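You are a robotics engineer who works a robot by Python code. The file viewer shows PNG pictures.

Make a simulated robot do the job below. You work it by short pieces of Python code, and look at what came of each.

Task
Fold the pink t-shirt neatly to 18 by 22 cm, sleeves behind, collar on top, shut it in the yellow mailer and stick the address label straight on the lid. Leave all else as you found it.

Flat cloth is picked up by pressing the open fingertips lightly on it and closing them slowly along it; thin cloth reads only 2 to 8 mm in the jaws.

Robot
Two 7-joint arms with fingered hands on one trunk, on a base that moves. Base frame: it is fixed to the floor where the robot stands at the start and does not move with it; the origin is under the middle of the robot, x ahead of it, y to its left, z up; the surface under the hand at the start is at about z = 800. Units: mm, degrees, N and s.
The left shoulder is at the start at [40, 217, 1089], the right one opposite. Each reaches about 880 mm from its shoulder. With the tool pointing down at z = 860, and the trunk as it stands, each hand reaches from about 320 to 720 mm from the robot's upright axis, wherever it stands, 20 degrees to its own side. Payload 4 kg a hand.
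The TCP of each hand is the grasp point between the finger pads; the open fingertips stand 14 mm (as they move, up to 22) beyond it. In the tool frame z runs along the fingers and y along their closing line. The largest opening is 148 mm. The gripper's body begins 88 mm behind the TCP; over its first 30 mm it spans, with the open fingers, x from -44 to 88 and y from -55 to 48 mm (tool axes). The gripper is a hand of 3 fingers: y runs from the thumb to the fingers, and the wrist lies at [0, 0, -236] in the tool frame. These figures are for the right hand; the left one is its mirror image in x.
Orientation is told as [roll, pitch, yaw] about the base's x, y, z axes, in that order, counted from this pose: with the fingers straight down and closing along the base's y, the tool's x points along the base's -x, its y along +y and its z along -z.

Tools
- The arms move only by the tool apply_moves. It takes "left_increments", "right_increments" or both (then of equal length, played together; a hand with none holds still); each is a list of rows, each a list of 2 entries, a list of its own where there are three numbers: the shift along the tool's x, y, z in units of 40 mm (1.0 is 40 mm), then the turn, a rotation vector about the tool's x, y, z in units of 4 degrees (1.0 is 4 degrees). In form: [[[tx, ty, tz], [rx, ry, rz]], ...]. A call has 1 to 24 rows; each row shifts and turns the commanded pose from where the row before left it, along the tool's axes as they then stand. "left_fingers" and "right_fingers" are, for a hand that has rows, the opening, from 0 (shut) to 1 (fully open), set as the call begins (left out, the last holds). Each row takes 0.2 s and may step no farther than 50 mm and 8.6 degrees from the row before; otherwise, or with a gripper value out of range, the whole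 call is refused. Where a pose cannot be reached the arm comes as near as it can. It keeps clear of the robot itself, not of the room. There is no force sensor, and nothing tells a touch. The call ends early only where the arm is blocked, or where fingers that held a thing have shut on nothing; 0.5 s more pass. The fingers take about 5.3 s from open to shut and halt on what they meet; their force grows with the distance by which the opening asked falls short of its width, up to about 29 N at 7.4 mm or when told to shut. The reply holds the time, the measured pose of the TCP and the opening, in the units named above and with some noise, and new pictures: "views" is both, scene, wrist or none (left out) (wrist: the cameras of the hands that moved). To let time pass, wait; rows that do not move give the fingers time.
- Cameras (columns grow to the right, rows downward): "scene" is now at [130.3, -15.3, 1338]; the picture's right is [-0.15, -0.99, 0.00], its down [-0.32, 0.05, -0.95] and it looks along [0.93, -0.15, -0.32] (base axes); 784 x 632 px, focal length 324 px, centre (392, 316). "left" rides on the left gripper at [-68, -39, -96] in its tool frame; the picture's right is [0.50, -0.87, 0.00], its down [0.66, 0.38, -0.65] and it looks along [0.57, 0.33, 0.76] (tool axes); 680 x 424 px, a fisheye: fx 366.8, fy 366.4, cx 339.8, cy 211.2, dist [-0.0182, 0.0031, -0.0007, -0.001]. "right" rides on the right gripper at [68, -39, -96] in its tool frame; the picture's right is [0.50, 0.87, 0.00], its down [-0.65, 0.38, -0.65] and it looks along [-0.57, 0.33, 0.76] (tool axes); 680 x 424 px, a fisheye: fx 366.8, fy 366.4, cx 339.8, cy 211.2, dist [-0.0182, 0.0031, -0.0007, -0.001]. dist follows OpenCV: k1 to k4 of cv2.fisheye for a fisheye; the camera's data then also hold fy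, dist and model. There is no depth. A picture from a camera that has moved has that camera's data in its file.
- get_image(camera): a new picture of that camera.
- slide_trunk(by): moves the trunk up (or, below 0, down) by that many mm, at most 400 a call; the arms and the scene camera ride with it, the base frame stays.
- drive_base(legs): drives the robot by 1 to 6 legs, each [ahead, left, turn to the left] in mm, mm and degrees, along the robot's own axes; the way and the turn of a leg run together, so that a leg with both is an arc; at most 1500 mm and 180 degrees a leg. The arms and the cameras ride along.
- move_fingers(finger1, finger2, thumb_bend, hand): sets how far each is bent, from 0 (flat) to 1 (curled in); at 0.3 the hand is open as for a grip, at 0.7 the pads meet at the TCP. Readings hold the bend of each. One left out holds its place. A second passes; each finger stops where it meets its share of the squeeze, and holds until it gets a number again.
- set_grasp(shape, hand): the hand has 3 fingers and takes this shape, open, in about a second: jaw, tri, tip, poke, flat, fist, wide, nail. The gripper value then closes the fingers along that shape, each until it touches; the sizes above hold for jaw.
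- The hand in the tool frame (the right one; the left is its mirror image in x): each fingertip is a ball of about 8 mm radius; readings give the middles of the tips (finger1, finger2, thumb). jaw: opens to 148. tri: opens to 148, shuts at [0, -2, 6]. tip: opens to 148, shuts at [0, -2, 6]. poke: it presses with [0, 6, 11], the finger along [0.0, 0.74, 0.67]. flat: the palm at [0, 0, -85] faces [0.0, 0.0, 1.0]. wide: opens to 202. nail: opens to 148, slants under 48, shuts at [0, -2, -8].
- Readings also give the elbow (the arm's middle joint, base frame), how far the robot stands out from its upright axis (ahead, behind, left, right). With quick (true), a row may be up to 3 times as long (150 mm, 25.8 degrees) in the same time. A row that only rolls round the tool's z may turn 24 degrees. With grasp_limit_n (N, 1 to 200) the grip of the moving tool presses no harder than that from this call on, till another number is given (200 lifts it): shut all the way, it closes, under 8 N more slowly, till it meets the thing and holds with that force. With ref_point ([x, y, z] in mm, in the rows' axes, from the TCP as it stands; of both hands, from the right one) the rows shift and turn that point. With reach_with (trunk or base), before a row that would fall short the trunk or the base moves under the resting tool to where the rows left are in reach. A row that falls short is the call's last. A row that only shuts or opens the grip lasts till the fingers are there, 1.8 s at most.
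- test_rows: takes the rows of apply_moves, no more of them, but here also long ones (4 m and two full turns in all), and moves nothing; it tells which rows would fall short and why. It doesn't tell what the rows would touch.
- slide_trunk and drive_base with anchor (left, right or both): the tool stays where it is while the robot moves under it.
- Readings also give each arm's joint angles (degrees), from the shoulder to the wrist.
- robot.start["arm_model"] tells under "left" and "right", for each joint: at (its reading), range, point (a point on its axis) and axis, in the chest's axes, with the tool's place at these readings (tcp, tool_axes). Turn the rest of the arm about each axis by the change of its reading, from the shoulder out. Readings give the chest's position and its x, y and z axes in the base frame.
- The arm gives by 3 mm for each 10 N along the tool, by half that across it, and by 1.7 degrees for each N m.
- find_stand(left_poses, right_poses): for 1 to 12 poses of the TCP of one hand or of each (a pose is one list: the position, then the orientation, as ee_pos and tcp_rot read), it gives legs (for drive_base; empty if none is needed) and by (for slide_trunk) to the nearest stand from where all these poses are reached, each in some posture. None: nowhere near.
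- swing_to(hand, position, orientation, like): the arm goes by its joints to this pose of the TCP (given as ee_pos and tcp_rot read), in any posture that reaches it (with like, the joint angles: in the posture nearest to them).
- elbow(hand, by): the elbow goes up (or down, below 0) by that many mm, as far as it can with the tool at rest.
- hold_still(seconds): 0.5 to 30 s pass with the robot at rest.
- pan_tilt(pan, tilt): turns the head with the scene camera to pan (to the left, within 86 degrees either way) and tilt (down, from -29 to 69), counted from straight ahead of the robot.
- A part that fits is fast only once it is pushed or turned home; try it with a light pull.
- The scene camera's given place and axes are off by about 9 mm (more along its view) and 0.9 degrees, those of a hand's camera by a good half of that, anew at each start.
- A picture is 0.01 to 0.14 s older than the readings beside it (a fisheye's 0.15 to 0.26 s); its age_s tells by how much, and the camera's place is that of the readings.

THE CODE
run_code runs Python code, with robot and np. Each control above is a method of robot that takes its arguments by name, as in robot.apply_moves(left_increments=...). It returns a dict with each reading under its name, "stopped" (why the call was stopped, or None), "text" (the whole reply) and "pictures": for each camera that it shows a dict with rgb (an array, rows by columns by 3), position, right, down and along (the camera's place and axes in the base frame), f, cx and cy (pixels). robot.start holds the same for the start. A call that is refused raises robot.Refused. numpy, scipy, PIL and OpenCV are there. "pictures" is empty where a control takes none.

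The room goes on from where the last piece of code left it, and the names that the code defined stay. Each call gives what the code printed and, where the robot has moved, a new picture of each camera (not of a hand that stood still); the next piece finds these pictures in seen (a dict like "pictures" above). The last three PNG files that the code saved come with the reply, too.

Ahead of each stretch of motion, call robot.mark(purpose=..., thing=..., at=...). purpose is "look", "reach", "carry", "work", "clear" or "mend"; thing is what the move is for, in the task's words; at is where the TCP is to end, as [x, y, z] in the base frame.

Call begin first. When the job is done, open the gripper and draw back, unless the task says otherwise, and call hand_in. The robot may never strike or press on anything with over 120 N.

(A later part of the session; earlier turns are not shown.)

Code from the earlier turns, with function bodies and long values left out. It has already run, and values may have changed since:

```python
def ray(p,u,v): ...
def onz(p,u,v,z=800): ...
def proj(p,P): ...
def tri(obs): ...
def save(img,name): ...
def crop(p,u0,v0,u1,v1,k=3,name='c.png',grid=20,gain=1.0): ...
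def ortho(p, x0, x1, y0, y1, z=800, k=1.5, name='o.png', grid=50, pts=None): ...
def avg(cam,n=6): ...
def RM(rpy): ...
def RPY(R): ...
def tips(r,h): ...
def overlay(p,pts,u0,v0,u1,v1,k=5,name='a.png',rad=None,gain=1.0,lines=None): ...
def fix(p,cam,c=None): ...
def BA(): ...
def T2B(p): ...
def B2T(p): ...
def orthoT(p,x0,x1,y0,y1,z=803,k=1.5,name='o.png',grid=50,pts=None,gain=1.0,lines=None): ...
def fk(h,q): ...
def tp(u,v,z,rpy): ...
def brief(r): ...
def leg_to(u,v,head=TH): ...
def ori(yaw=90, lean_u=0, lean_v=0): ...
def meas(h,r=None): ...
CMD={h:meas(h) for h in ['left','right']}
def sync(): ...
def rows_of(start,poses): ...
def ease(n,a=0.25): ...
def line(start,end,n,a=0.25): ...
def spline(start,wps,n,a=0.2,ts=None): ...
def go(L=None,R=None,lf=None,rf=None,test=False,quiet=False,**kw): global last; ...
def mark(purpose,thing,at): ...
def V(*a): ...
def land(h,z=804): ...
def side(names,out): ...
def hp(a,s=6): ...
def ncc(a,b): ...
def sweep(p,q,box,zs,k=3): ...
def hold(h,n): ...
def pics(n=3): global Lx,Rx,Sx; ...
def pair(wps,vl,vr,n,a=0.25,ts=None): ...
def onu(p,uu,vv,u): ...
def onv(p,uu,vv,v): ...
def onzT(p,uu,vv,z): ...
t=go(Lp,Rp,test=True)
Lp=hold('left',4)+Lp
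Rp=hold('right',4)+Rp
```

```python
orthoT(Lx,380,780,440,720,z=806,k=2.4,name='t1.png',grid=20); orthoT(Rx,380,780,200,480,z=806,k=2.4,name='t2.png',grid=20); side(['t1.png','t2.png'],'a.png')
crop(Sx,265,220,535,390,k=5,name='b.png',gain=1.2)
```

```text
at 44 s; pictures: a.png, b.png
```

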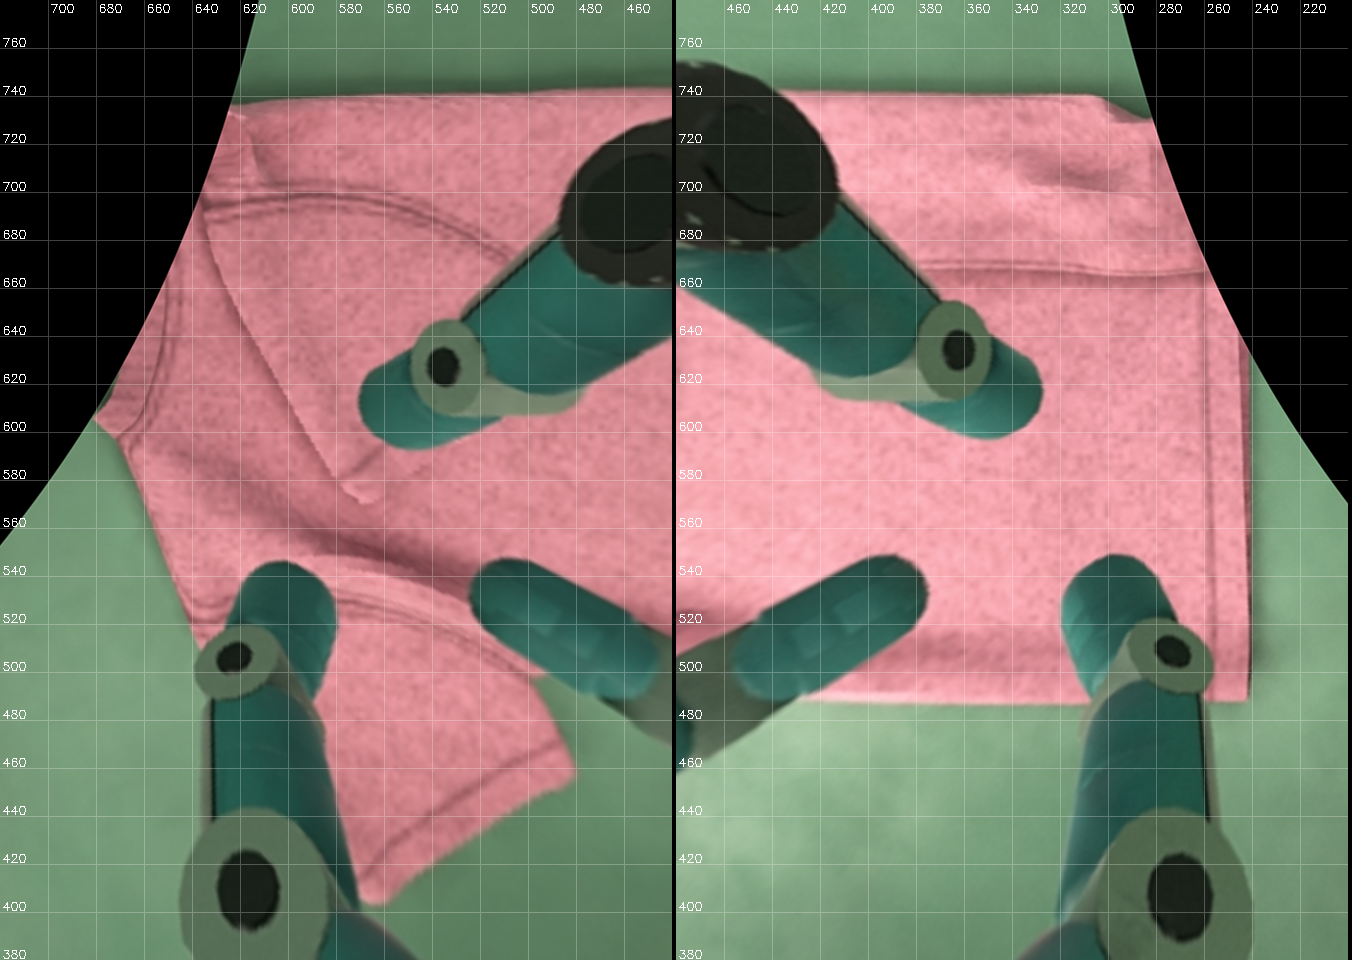

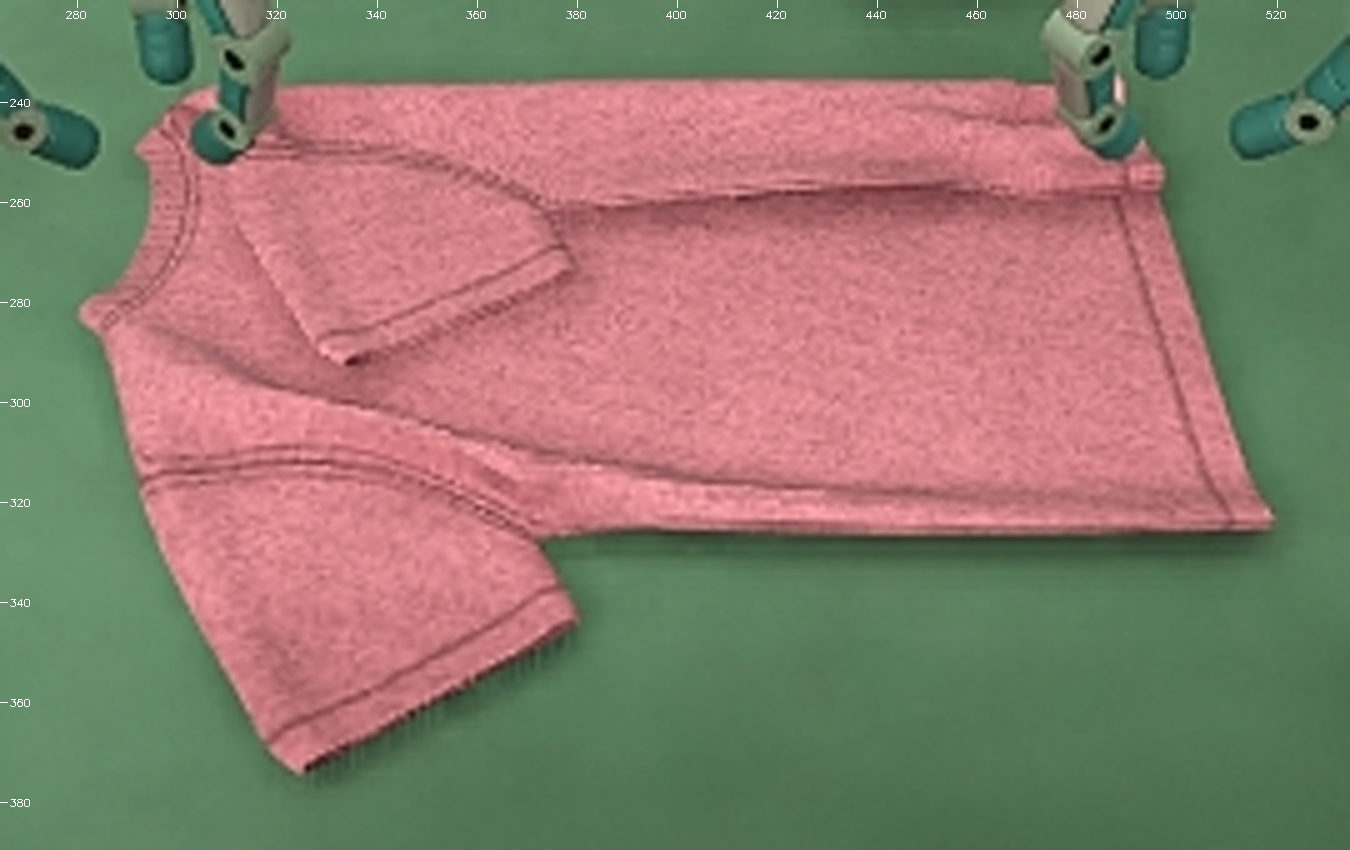

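```python
Lp=spline(CMD['left'],[(V(455,572,872),ori(142)),(V(436,568,840),ori(150)),(V(436,568,822),ori(150))],14,a=0.3)
Rp=spline(CMD['right'],[(V(510,270,872),ori(90)),(V(497,269,840),ori(90)),(V(497,269,822),ori(90))],14,a=0.3)
t=go(Lp,Rp,test=True)
if 'every row is in reach' in t['text']:
    mark('reach','pink t-shirt',(497,269,822))
    go(Lp,Rp)
    pics()
    orthoT(Lx,360,560,470,670,z=804,k=3,name='t1.png',grid=20,pts=B2T(land('left'))); orthoT(Rx,420,620,180,380,z=804,k=3,name='t2.png',grid=20,pts=B2T(land('right'))); side(['t1.png','t2.png'],'a.png')
```

```text
left_increments max step 20.0168892125326 5.9094325095858355
right_increments max step 15.345990406565804 1.2722218725854067e-14
every row is in reach
left fingertips at the last pose, as now bent (base frame): [[540.0, 442.0, 817.0], [574.0, 409.0, 817.0], [585.0, 453.0, 818.0]]
right fingertips at the last pose, as now bent (base frame): [[529.0, 112.0, 817.0], [541.0, 156.0, 817.0], [574.0, 124.0, 817.0]]
left at [435.  566.7 823.8] err [-1.  -1.3  1.8] rot err [ 0.2 -0.1  0.1] w 38.4 tips [[-24.2, 14.5, 5.9], [23.1, 13.0, 5.4], [0.3, -26.1, 6.0]] q [78.6, 33.6, -81.6, 127.7, -137.8, 120.5, 112.7]
right at [496.1 267.4 822.6] err [-0.9 -1.6  0.6] rot err [-0.1 -0.   0.2] w 37.6 tips [[22.8, 14.5, 6.2], [-22.9, 13.5, 5.5], [-0.2, -25.9, 6.1]] q [91.6, 41.8, -97.5, 115.8, -123.2, 100.8, 41.9]
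t 47.3 chest z 1087.9 stopped None
at 47 s; pictures: scene, right, left, a.png
```

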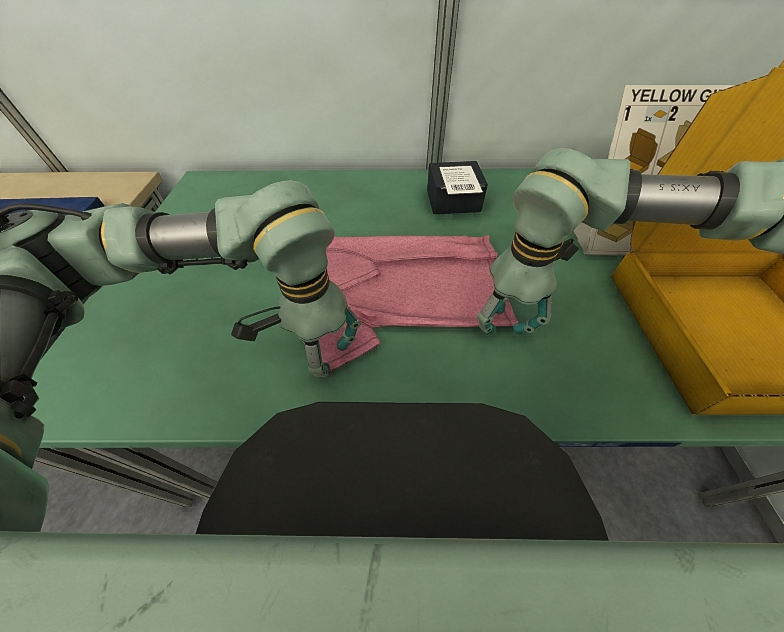

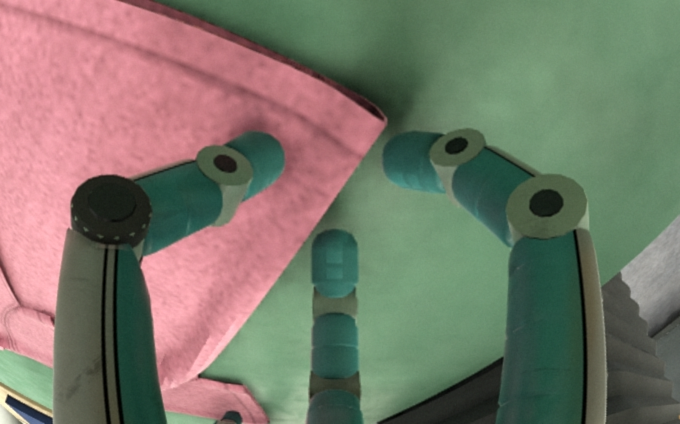

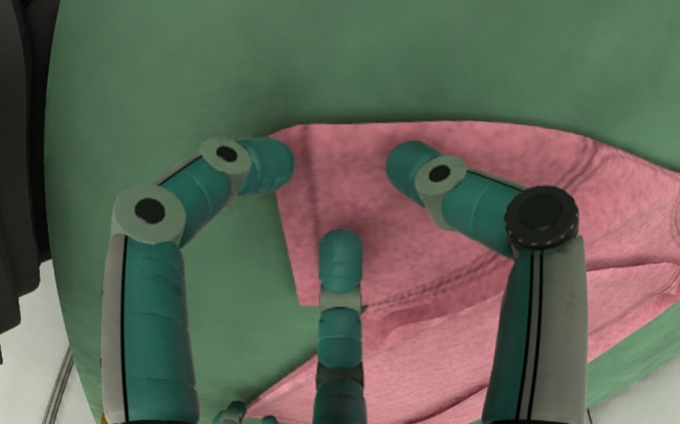

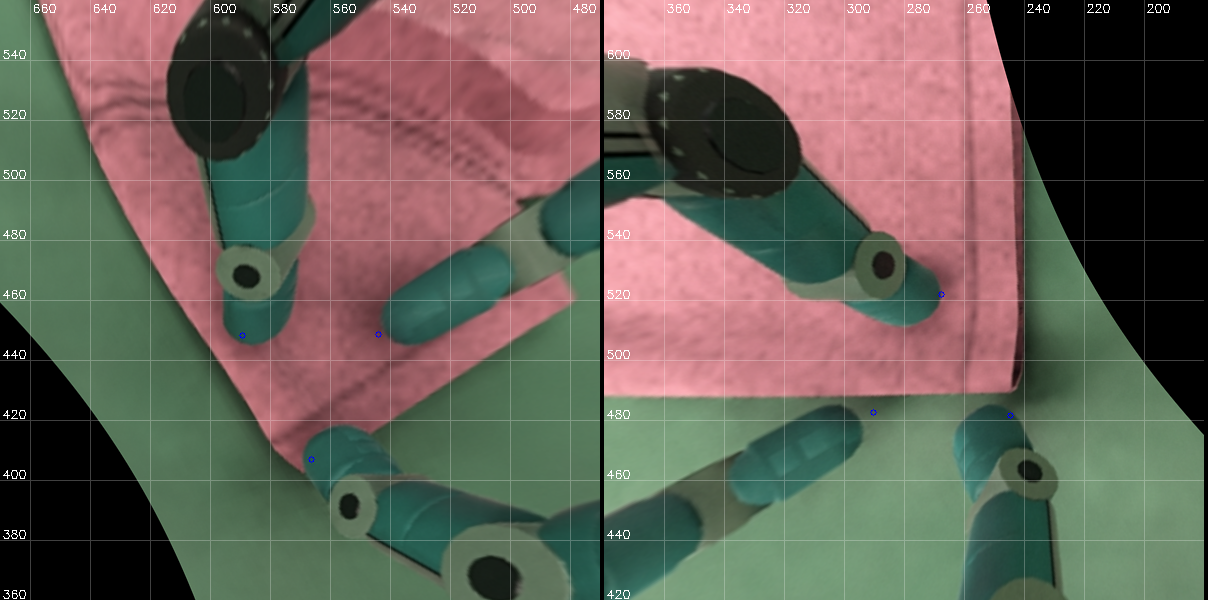

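```python
Lp=line(CMD['left'],(V(436,568,813),ori(150)),3,a=0); Rp=line(CMD['right'],(V(497,272,812.5),ori(90)),3,a=0)
go(Lp,Rp)
Lp=line(CMD['left'],(V(444,568,813),ori(150)),7,a=0); Rp=line(CMD['right'],(V(515,272,812.5),ori(90)),7,a=0)
mark('work','pink t-shirt',(515,272,815))
go(Lp+[Lp[-1]]*2,Rp+[Rp[-1]]*2,lf=0,rf=0)
pics()
crop(Lx,170,60,510,330,k=2,name='t1.png');crop(Rx,170,60,510,330,k=2,name='t2.png');side(['t1.png','t2.png'],'a.png')
```

```text
left at [434.9 566.1 816.4] err [-1.1 -1.9  3.4] rot err [ 0.2 -0.1  0.1] w 38.4 tips [[-22.8, 13.0, 6.1], [23.1, 13.0, 5.4], [0.1, -26.3, 5.1]] q [77.7, 33.6, -82.2, 127.4, -138.7, 119.8, 112.8]
right at [496.8 270.3 815.2] err [-0.2 -1.7  2.7] rot err [-0.1 -0.3  0.2] w 38.0 tips [[22.8, 14.5, 6.2], [-22.9, 13.5, 5.5], [0.3, -26.0, 4.6]] q [90.6, 41.3, -97.7, 115.6, -124.2, 100.1, 42.7]
t 48.4 chest z 1088.0 stopped None
left at [443. 567. 817.] err [-1. -1.  4.] rot err [ 0.2 -0.1  0.1] w 0.0 tips [[-8.1, 6.0, 6.2], [7.4, 5.7, 5.8], [0.4, -8.5, 5.7]] q [78.1, 33.6, -82.2, 125.7, -138.3, 119.4, 111.3]
right at [514.3 271.7 816.7] err [-0.7 -0.3  4.2] rot err [ 0.  -0.1  0.3] w 0.0 tips [[8.0, 5.5, 6.7], [-6.5, 5.8, 6.8], [-0.6, -7.6, 5.6]] q [90.9, 40.0, -97.7, 111.3, -123.0, 99.8, 39.6]
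t 50.9 chest z 1088.0 stopped None
at 51 s; pictures: scene, right, left, a.png
```

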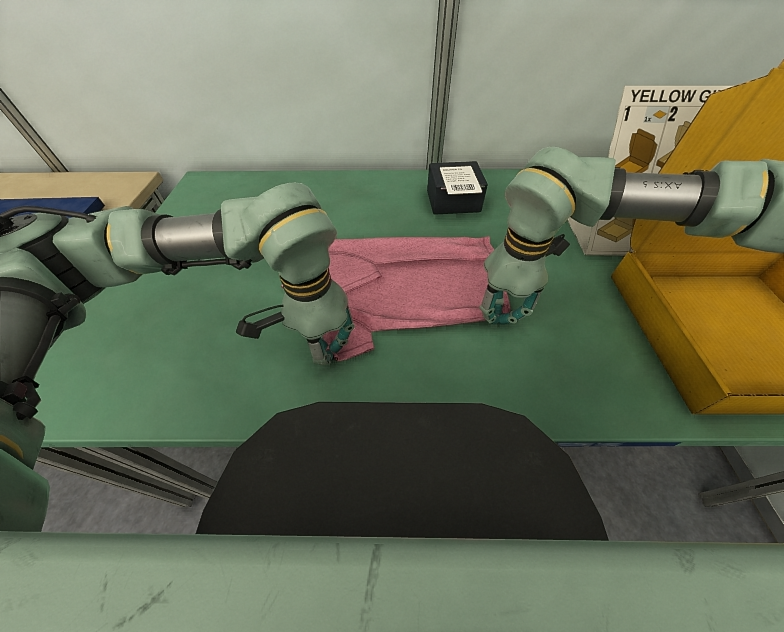

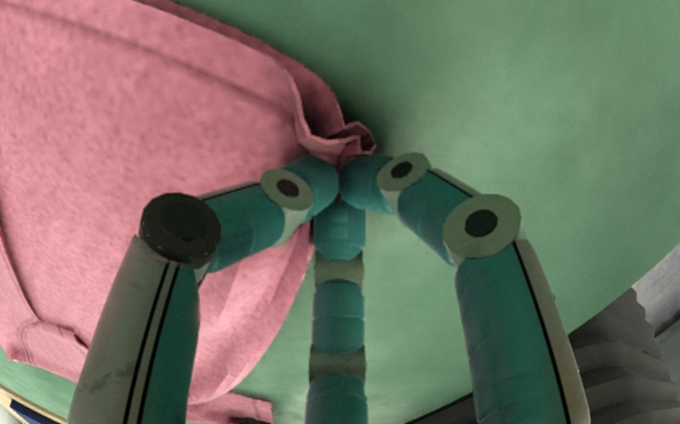

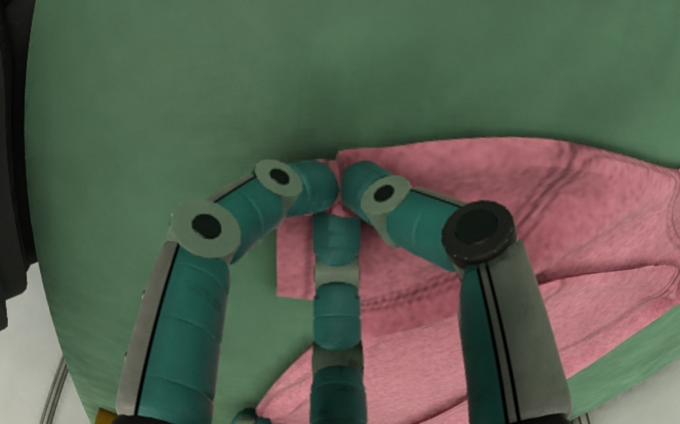

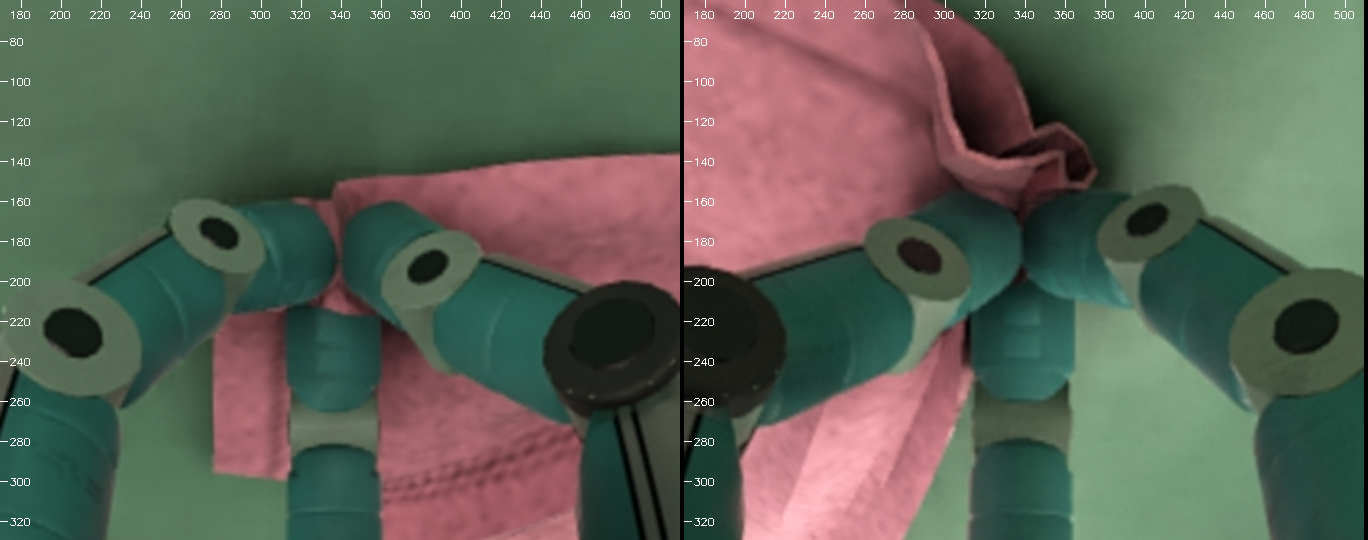

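```python
Lp=spline(CMD['left'],[(V(452,568,832),ori(150)),(V(480,568,864),ori(150)),(V(525,568,892),ori(150))],8,a=0.3)
Rp=spline(CMD['right'],[(V(517,272,824),ori(90)),(V(526,272,837),ori(90)),(V(541,272,846),ori(90))],8,a=0.3)
mark('work','pink t-shirt',(541,272,846))
go(Lp,Rp)
pics()
crop(Sx,265,200,545,390,k=5,name='b.png',gain=1.2)
```

```text
left at [523.9 566.5 893.8] err [-1.1 -1.5  1.8] rot err [ 0.2 -0.1  0.1] w 0.0 tips [[-7.0, 4.7, 5.8], [7.4, 5.7, 5.8], [0.4, -8.5, 5.7]] q [89.5, 31.0, -81.1, 108.0, -130.1, 122.0, 96.0]
right at [539.5 270.5 846.5] err [-1.5 -1.5  0.5] rot err [-0.1  0.1  0.2] w 0.0 tips [[6.3, 7.6, 6.9], [-4.1, 6.1, 6.6], [-0.6, -7.6, 5.6]] q [94.5, 38.4, -97.2, 105.7, -119.8, 102.3, 34.1]
t 53.6 chest z 1087.9 stopped None
at 54 s; pictures: scene, right, left, b.png
```

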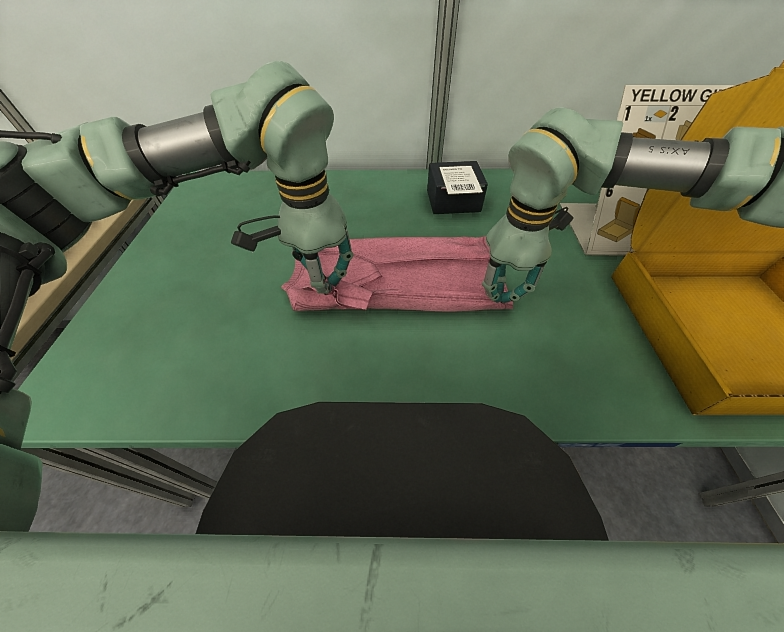

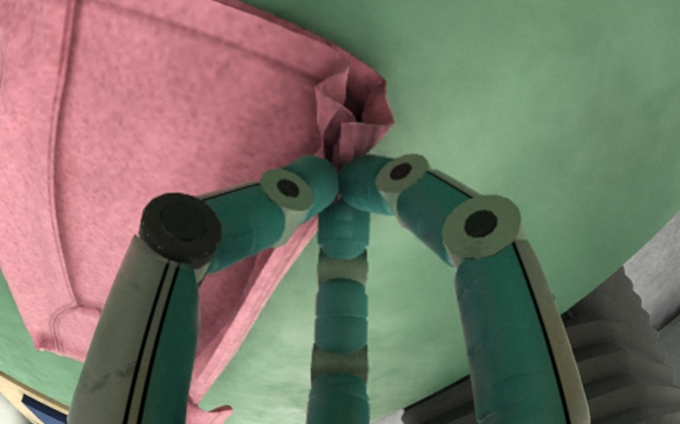

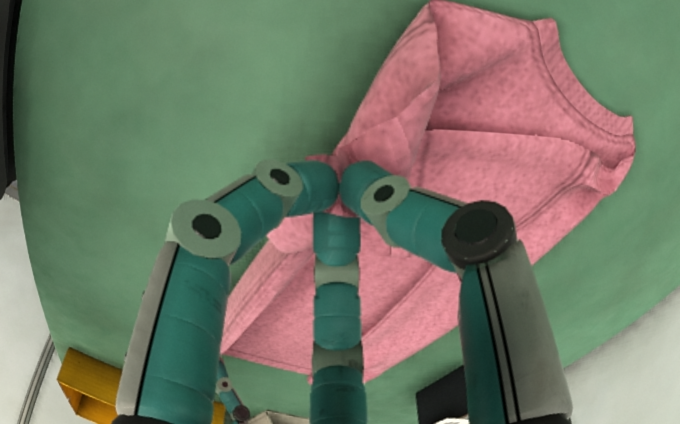

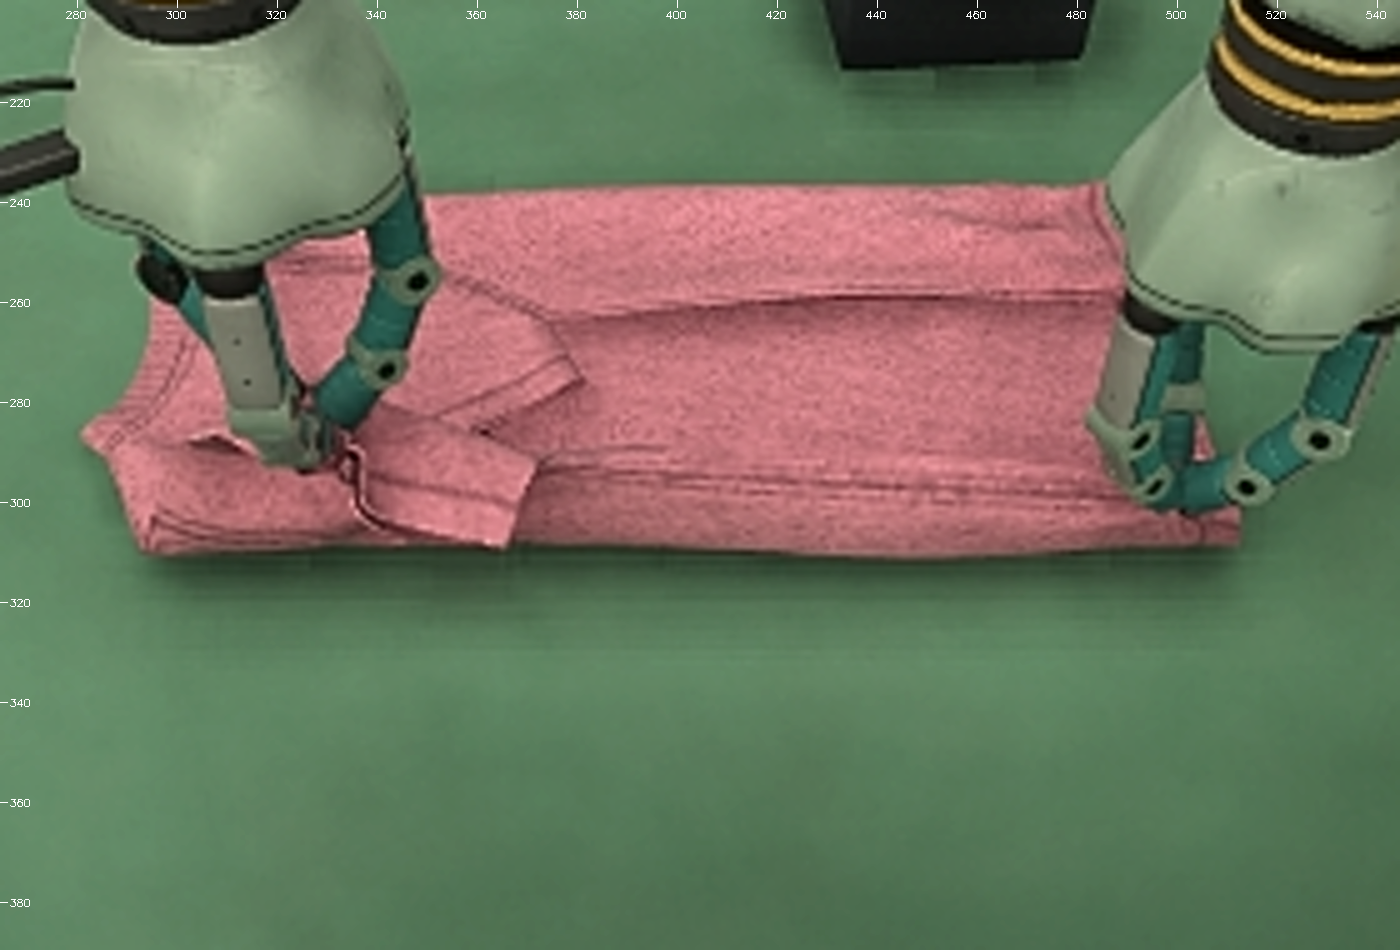

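```python
Lp=spline(CMD['left'],[(V(570,568,897),ori(150)),(V(620,568,875),ori(150)),(V(652,568,848),ori(150))],9,a=0.3)
Rp=spline(CMD['right'],[(V(555,272,847),ori(90)),(V(568,272,843),ori(90)),(V(578,272,836),ori(90))],9,a=0.3)
mark('work','pink t-shirt',(578,272,836))
go(Lp,Rp)
pics()
orthoT(Sx,480,800,200,720,z=808,k=2.5,name='a.png',grid=20)
orthoT(Lx,500,780,480,720,z=808,k=2.4,name='t1.png',grid=20); orthoT(Rx,500,780,200,480,z=808,k=2.4,name='t2.png',grid=20); side(['t1.png','t2.png'],'b.png')
```

```text
left at [651.  566.2 849.4] err [-1.  -1.8  1.4] rot err [ 0.2 -0.1 -0. ] w 0.0 tips [[-7.0, 4.7, 5.8], [7.4, 5.7, 5.8], [0.4, -8.5, 5.7]] q [88.1, 21.1, -86.3, 73.3, -129.8, 112.7, 76.0]
right at [576.7 270.3 836. ] err [-1.3 -1.7  0. ] rot err [-0.1 -0.   0.2] w 0.0 tips [[6.3, 7.6, 6.9], [-4.1, 6.1, 6.6], [-0.6, -7.6, 5.6]] q [93.5, 35.2, -98.0, 96.3, -119.2, 100.9, 28.5]
t 56.5 chest z 1087.9 stopped None
at 57 s; pictures: scene, right, left, a.png, b.png
```

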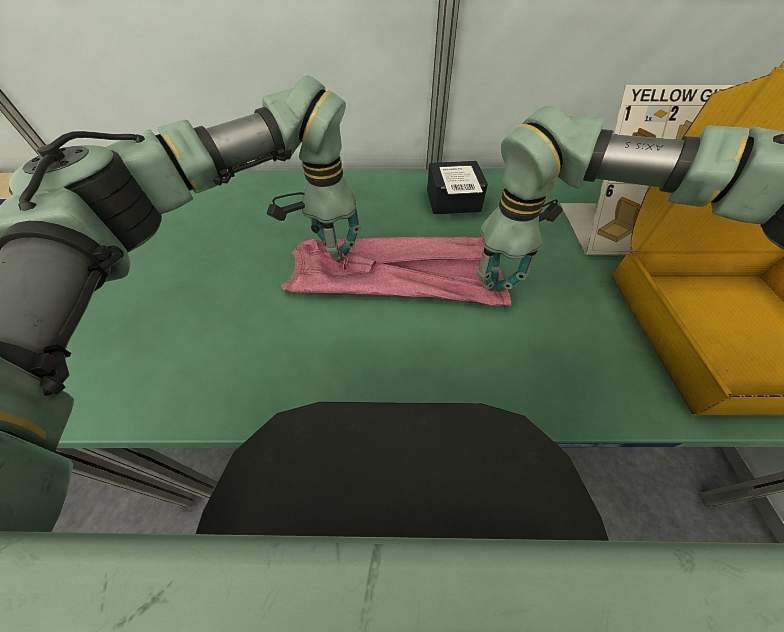

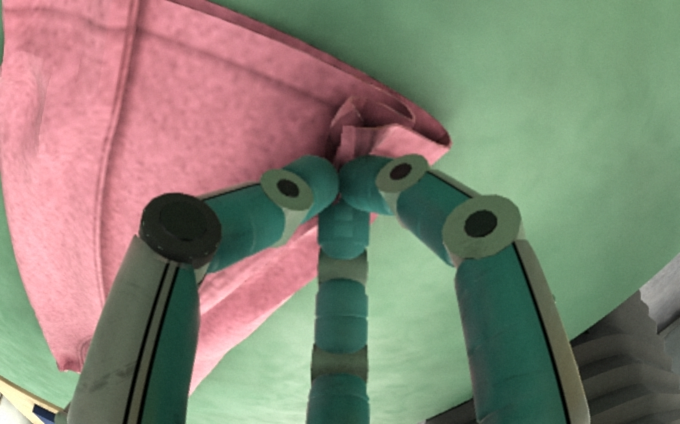

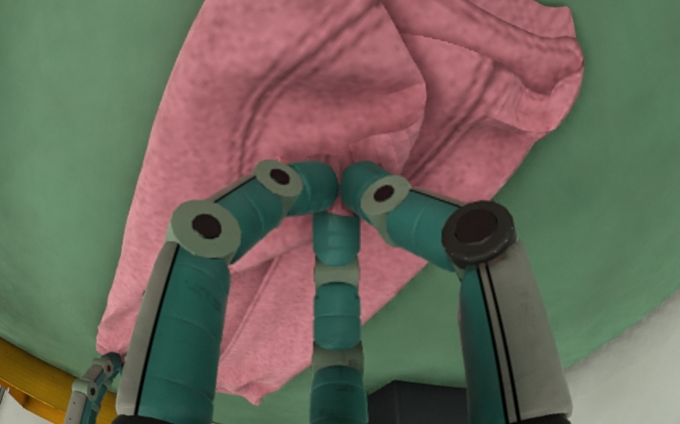

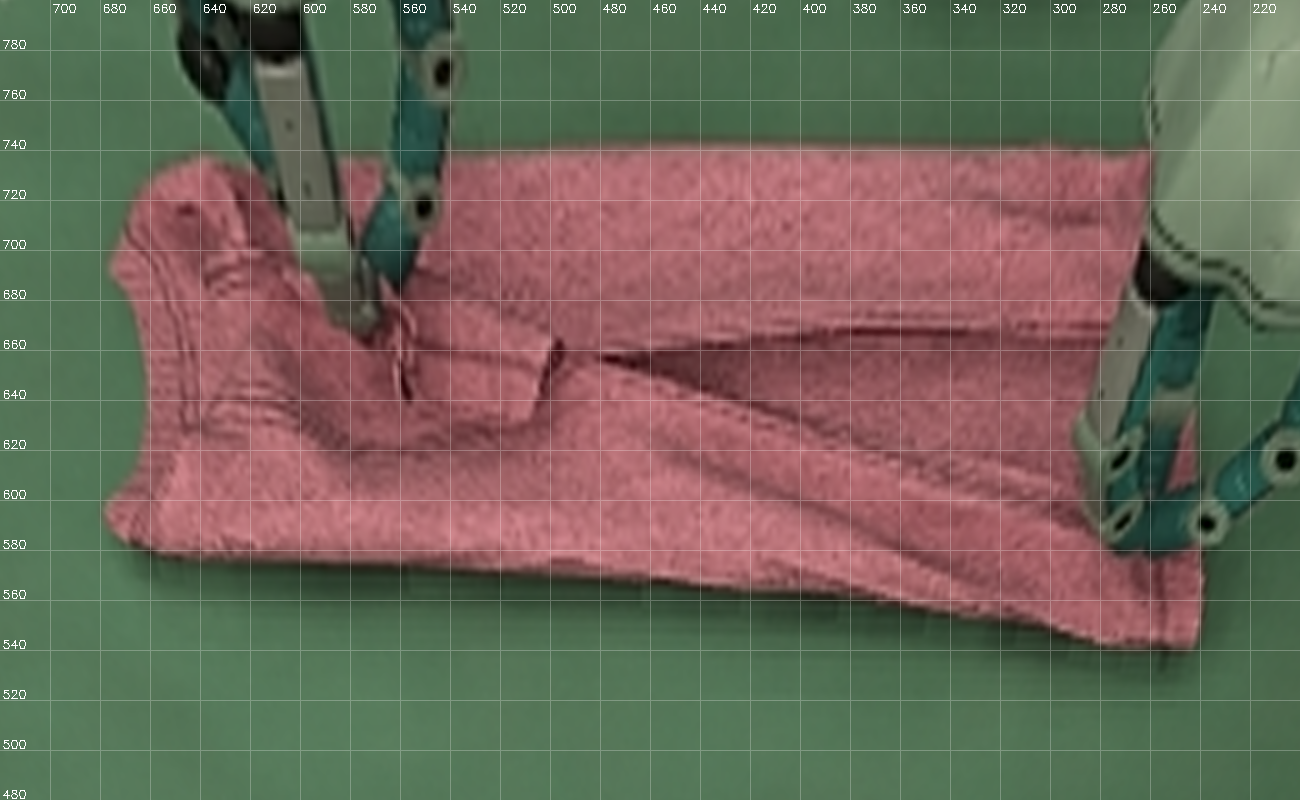

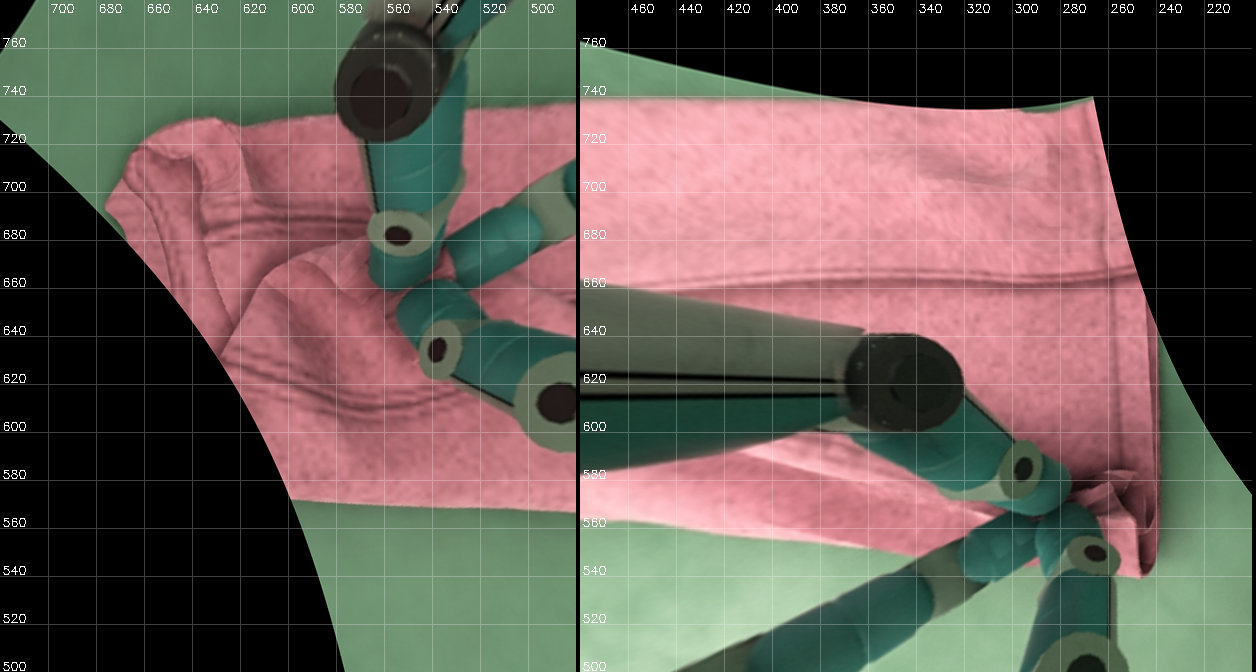

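```python
Lp=spline(CMD['left'],[(V(630,568,888),ori(150)),(V(590,568,918),ori(150)),(V(548,568,928),ori(150))],9,a=0.3)
Rp=line(CMD['right'],(V(576,273,845),ori(90)),9,a=0.3)
mark('mend','pink t-shirt',(548,568,928))
go(Lp,Rp)
pics()
orthoT(Sx,480,800,200,720,z=806,k=2.5,name='a.png',grid=20)
```

```text
left at [546.9 566.1 929.4] err [-1.1 -1.9  1.4] rot err [ 0.2 -0.1  0.1] w 0.0 tips [[-7.0, 4.7, 5.8], [7.4, 5.7, 5.8], [0.4, -8.5, 5.7]] q [93.8, 29.4, -80.9, 101.4, -128.5, 124.6, 90.0]
right at [574.8 271.2 845.5] err [-1.2 -1.8  0.5] rot err [-0.1 -0.   0.2] w 0.0 tips [[6.3, 7.6, 6.9], [-4.1, 6.1, 6.6], [-0.6, -7.6, 5.6]] q [94.1, 35.3, -97.3, 96.8, -119.3, 102.1, 28.2]
t 59.0 chest z 1089.0 stopped None
at 59 s; pictures: scene, right, left, a.png
```

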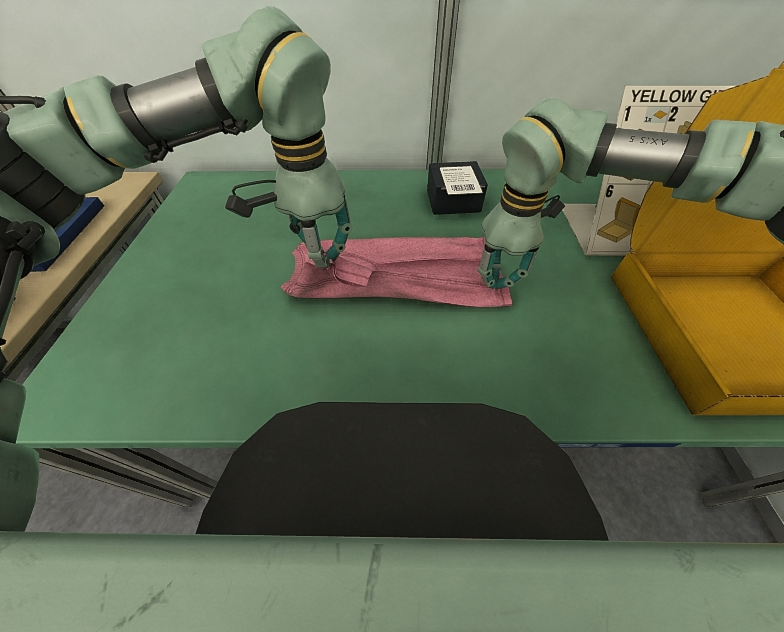

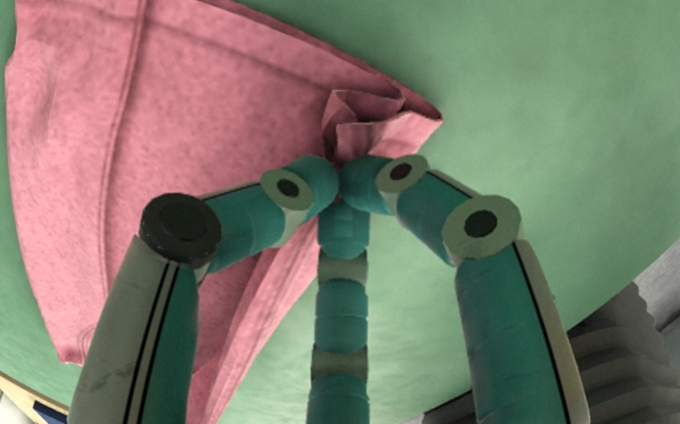

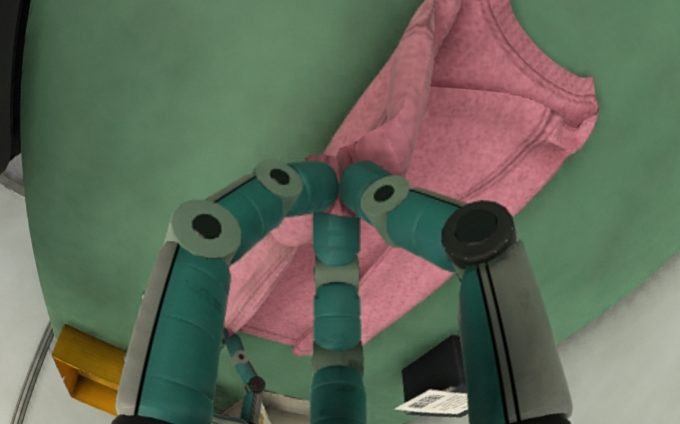

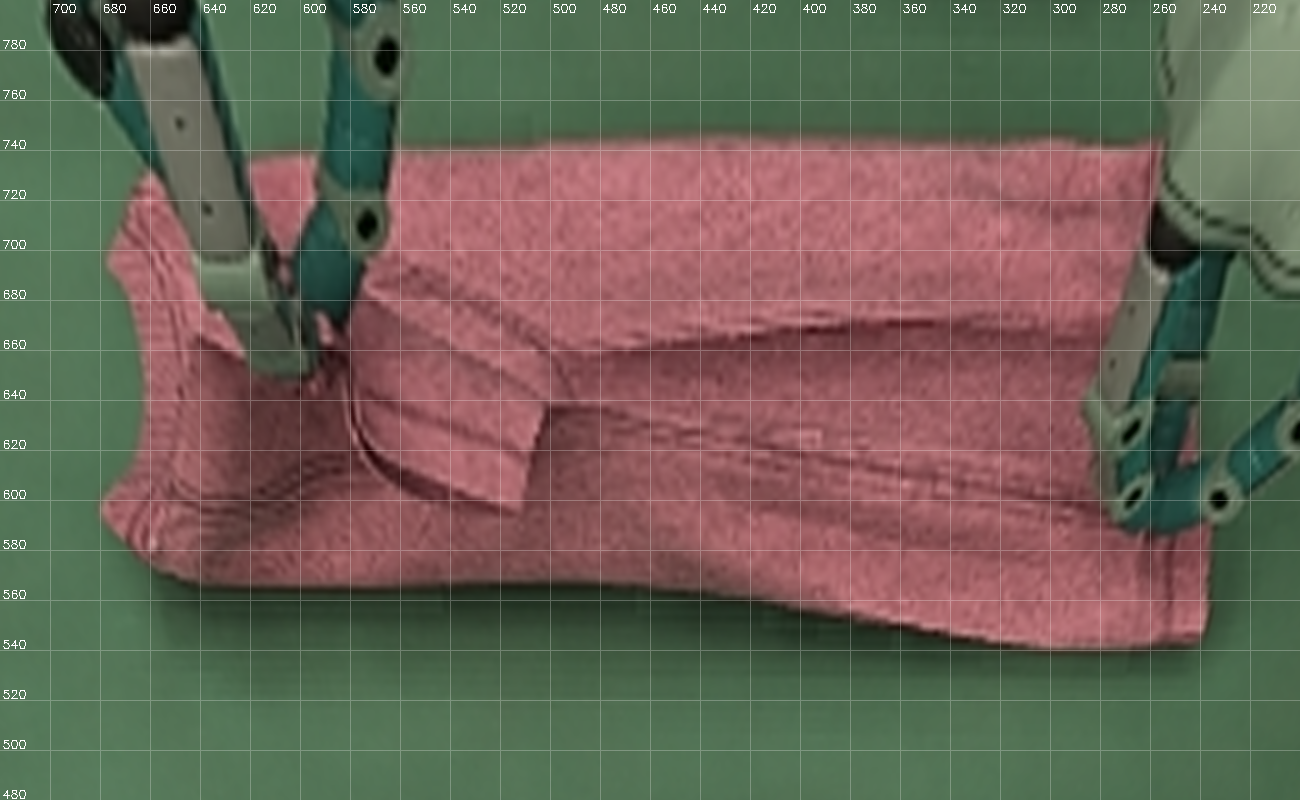

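```python
Lp=line(CMD['left'],(V(518,568,911),ori(150)),4,a=0.4)
Rp=line(CMD['right'],(V(584,273,845),ori(90)),4,a=0.4)
mark('mend','pink t-shirt',(518,568,911))
go(Lp,Rp)
pics()
orthoT(Sx,480,800,200,720,z=806,k=2.5,name='a.png',grid=20)
```

```text
left at [517.1 566.5 912.4] err [-0.9 -1.5  1.4] rot err [ 0.1 -0.2  0.1] w 0.0 tips [[-7.0, 4.7, 5.8], [7.4, 5.7, 5.8], [0.4, -8.5, 5.7]] q [91.0, 31.1, -79.8, 109.2, -129.5, 124.3, 96.0]
right at [582.5 271.3 845.8] err [-1.5 -1.7  0.8] rot err [-0.1  0.1  0.2] w 0.0 tips [[6.3, 7.6, 6.9], [-4.1, 6.1, 6.6], [-0.6, -7.6, 5.6]] q [94.2, 34.5, -97.4, 94.6, -119.0, 102.1, 26.9]
t 60.4 chest z 1089.0 stopped None
at 61 s; pictures: scene, right, left, a.png
```

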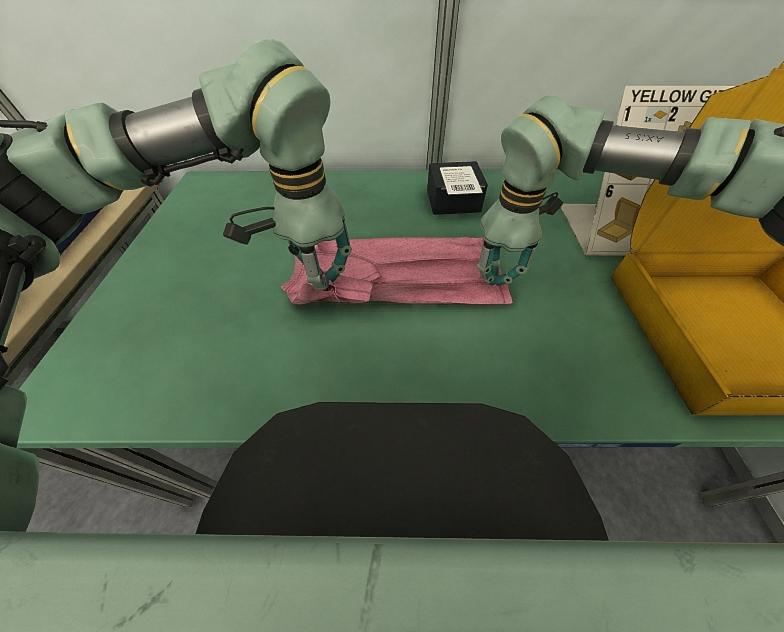

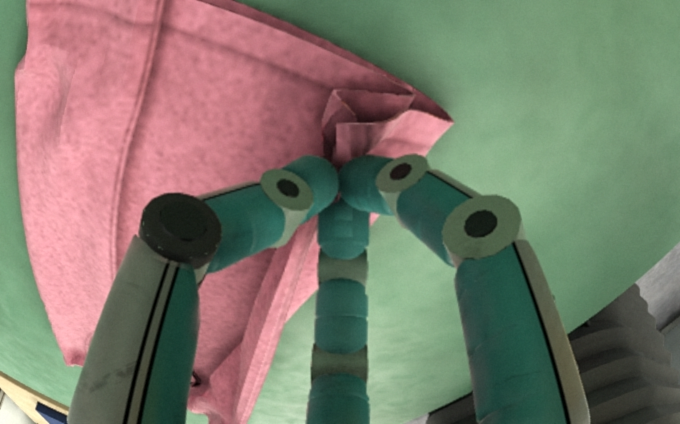

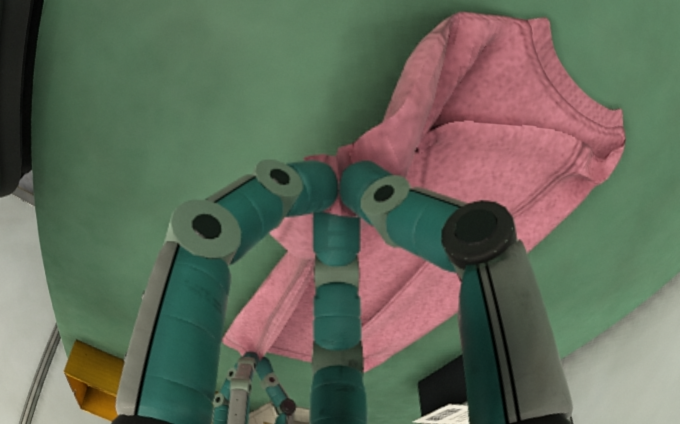

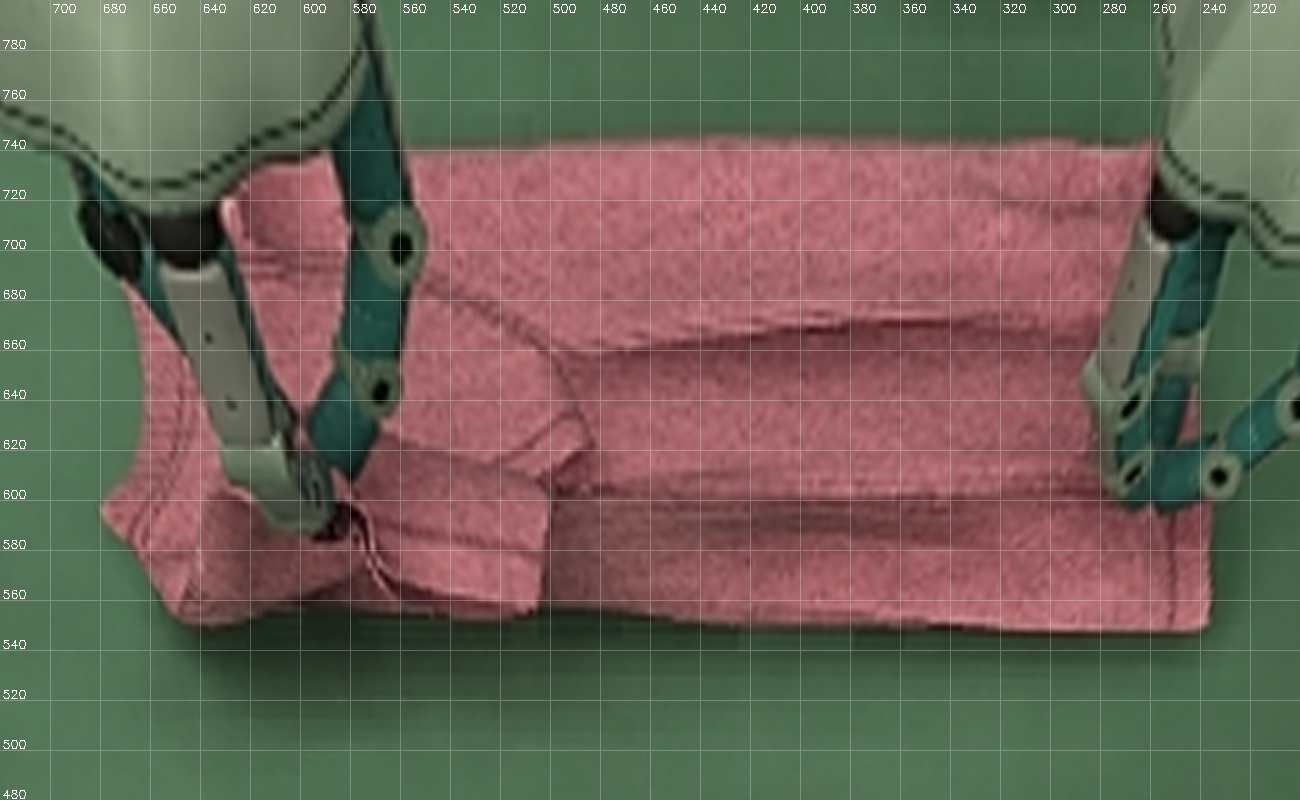

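```python
Lp=spline(CMD['left'],[(V(556,568,880),ori(150)),(V(598,568,845),ori(150)),(V(630,568,835),ori(150))],10,a=0.25)
Rp=spline(CMD['right'],[(V(594,273,839),ori(90)),(V(606,273,830),ori(90))],10,a=0.25)
mark('work','pink t-shirt',(630,568,835))
go(Lp,Rp)
pics()
orthoT(Sx,480,800,200,720,z=808,k=2.5,name='a.png',grid=20)
orthoT(Lx,500,780,480,720,z=808,k=2.4,name='t1.png',grid=20); orthoT(Rx,500,780,200,480,z=808,k=2.4,name='t2.png',grid=20); side(['t1.png','t2.png'],'b.png')
```

```text
left at [628.5 566.7 836.4] err [-1.5 -1.3  1.4] rot err [ 0.1  0.  -0. ] w 0.0 tips [[-7.0, 4.7, 5.8], [7.4, 5.7, 5.8], [0.4, -8.5, 5.7]] q [85.7, 23.6, -85.1, 80.5, -131.8, 112.9, 80.5]
right at [604.9 271.8 830.9] err [-1.1 -1.2  0.9] rot err [-0.1 -0.   0.2] w 0.0 tips [[6.3, 7.6, 6.9], [-4.1, 6.1, 6.6], [-0.6, -7.6, 5.6]] q [92.6, 32.2, -97.9, 88.4, -118.9, 100.5, 23.8]
t 63.0 chest z 1089.0 stopped None
at 63 s; pictures: scene, right, left, a.png, b.png
```

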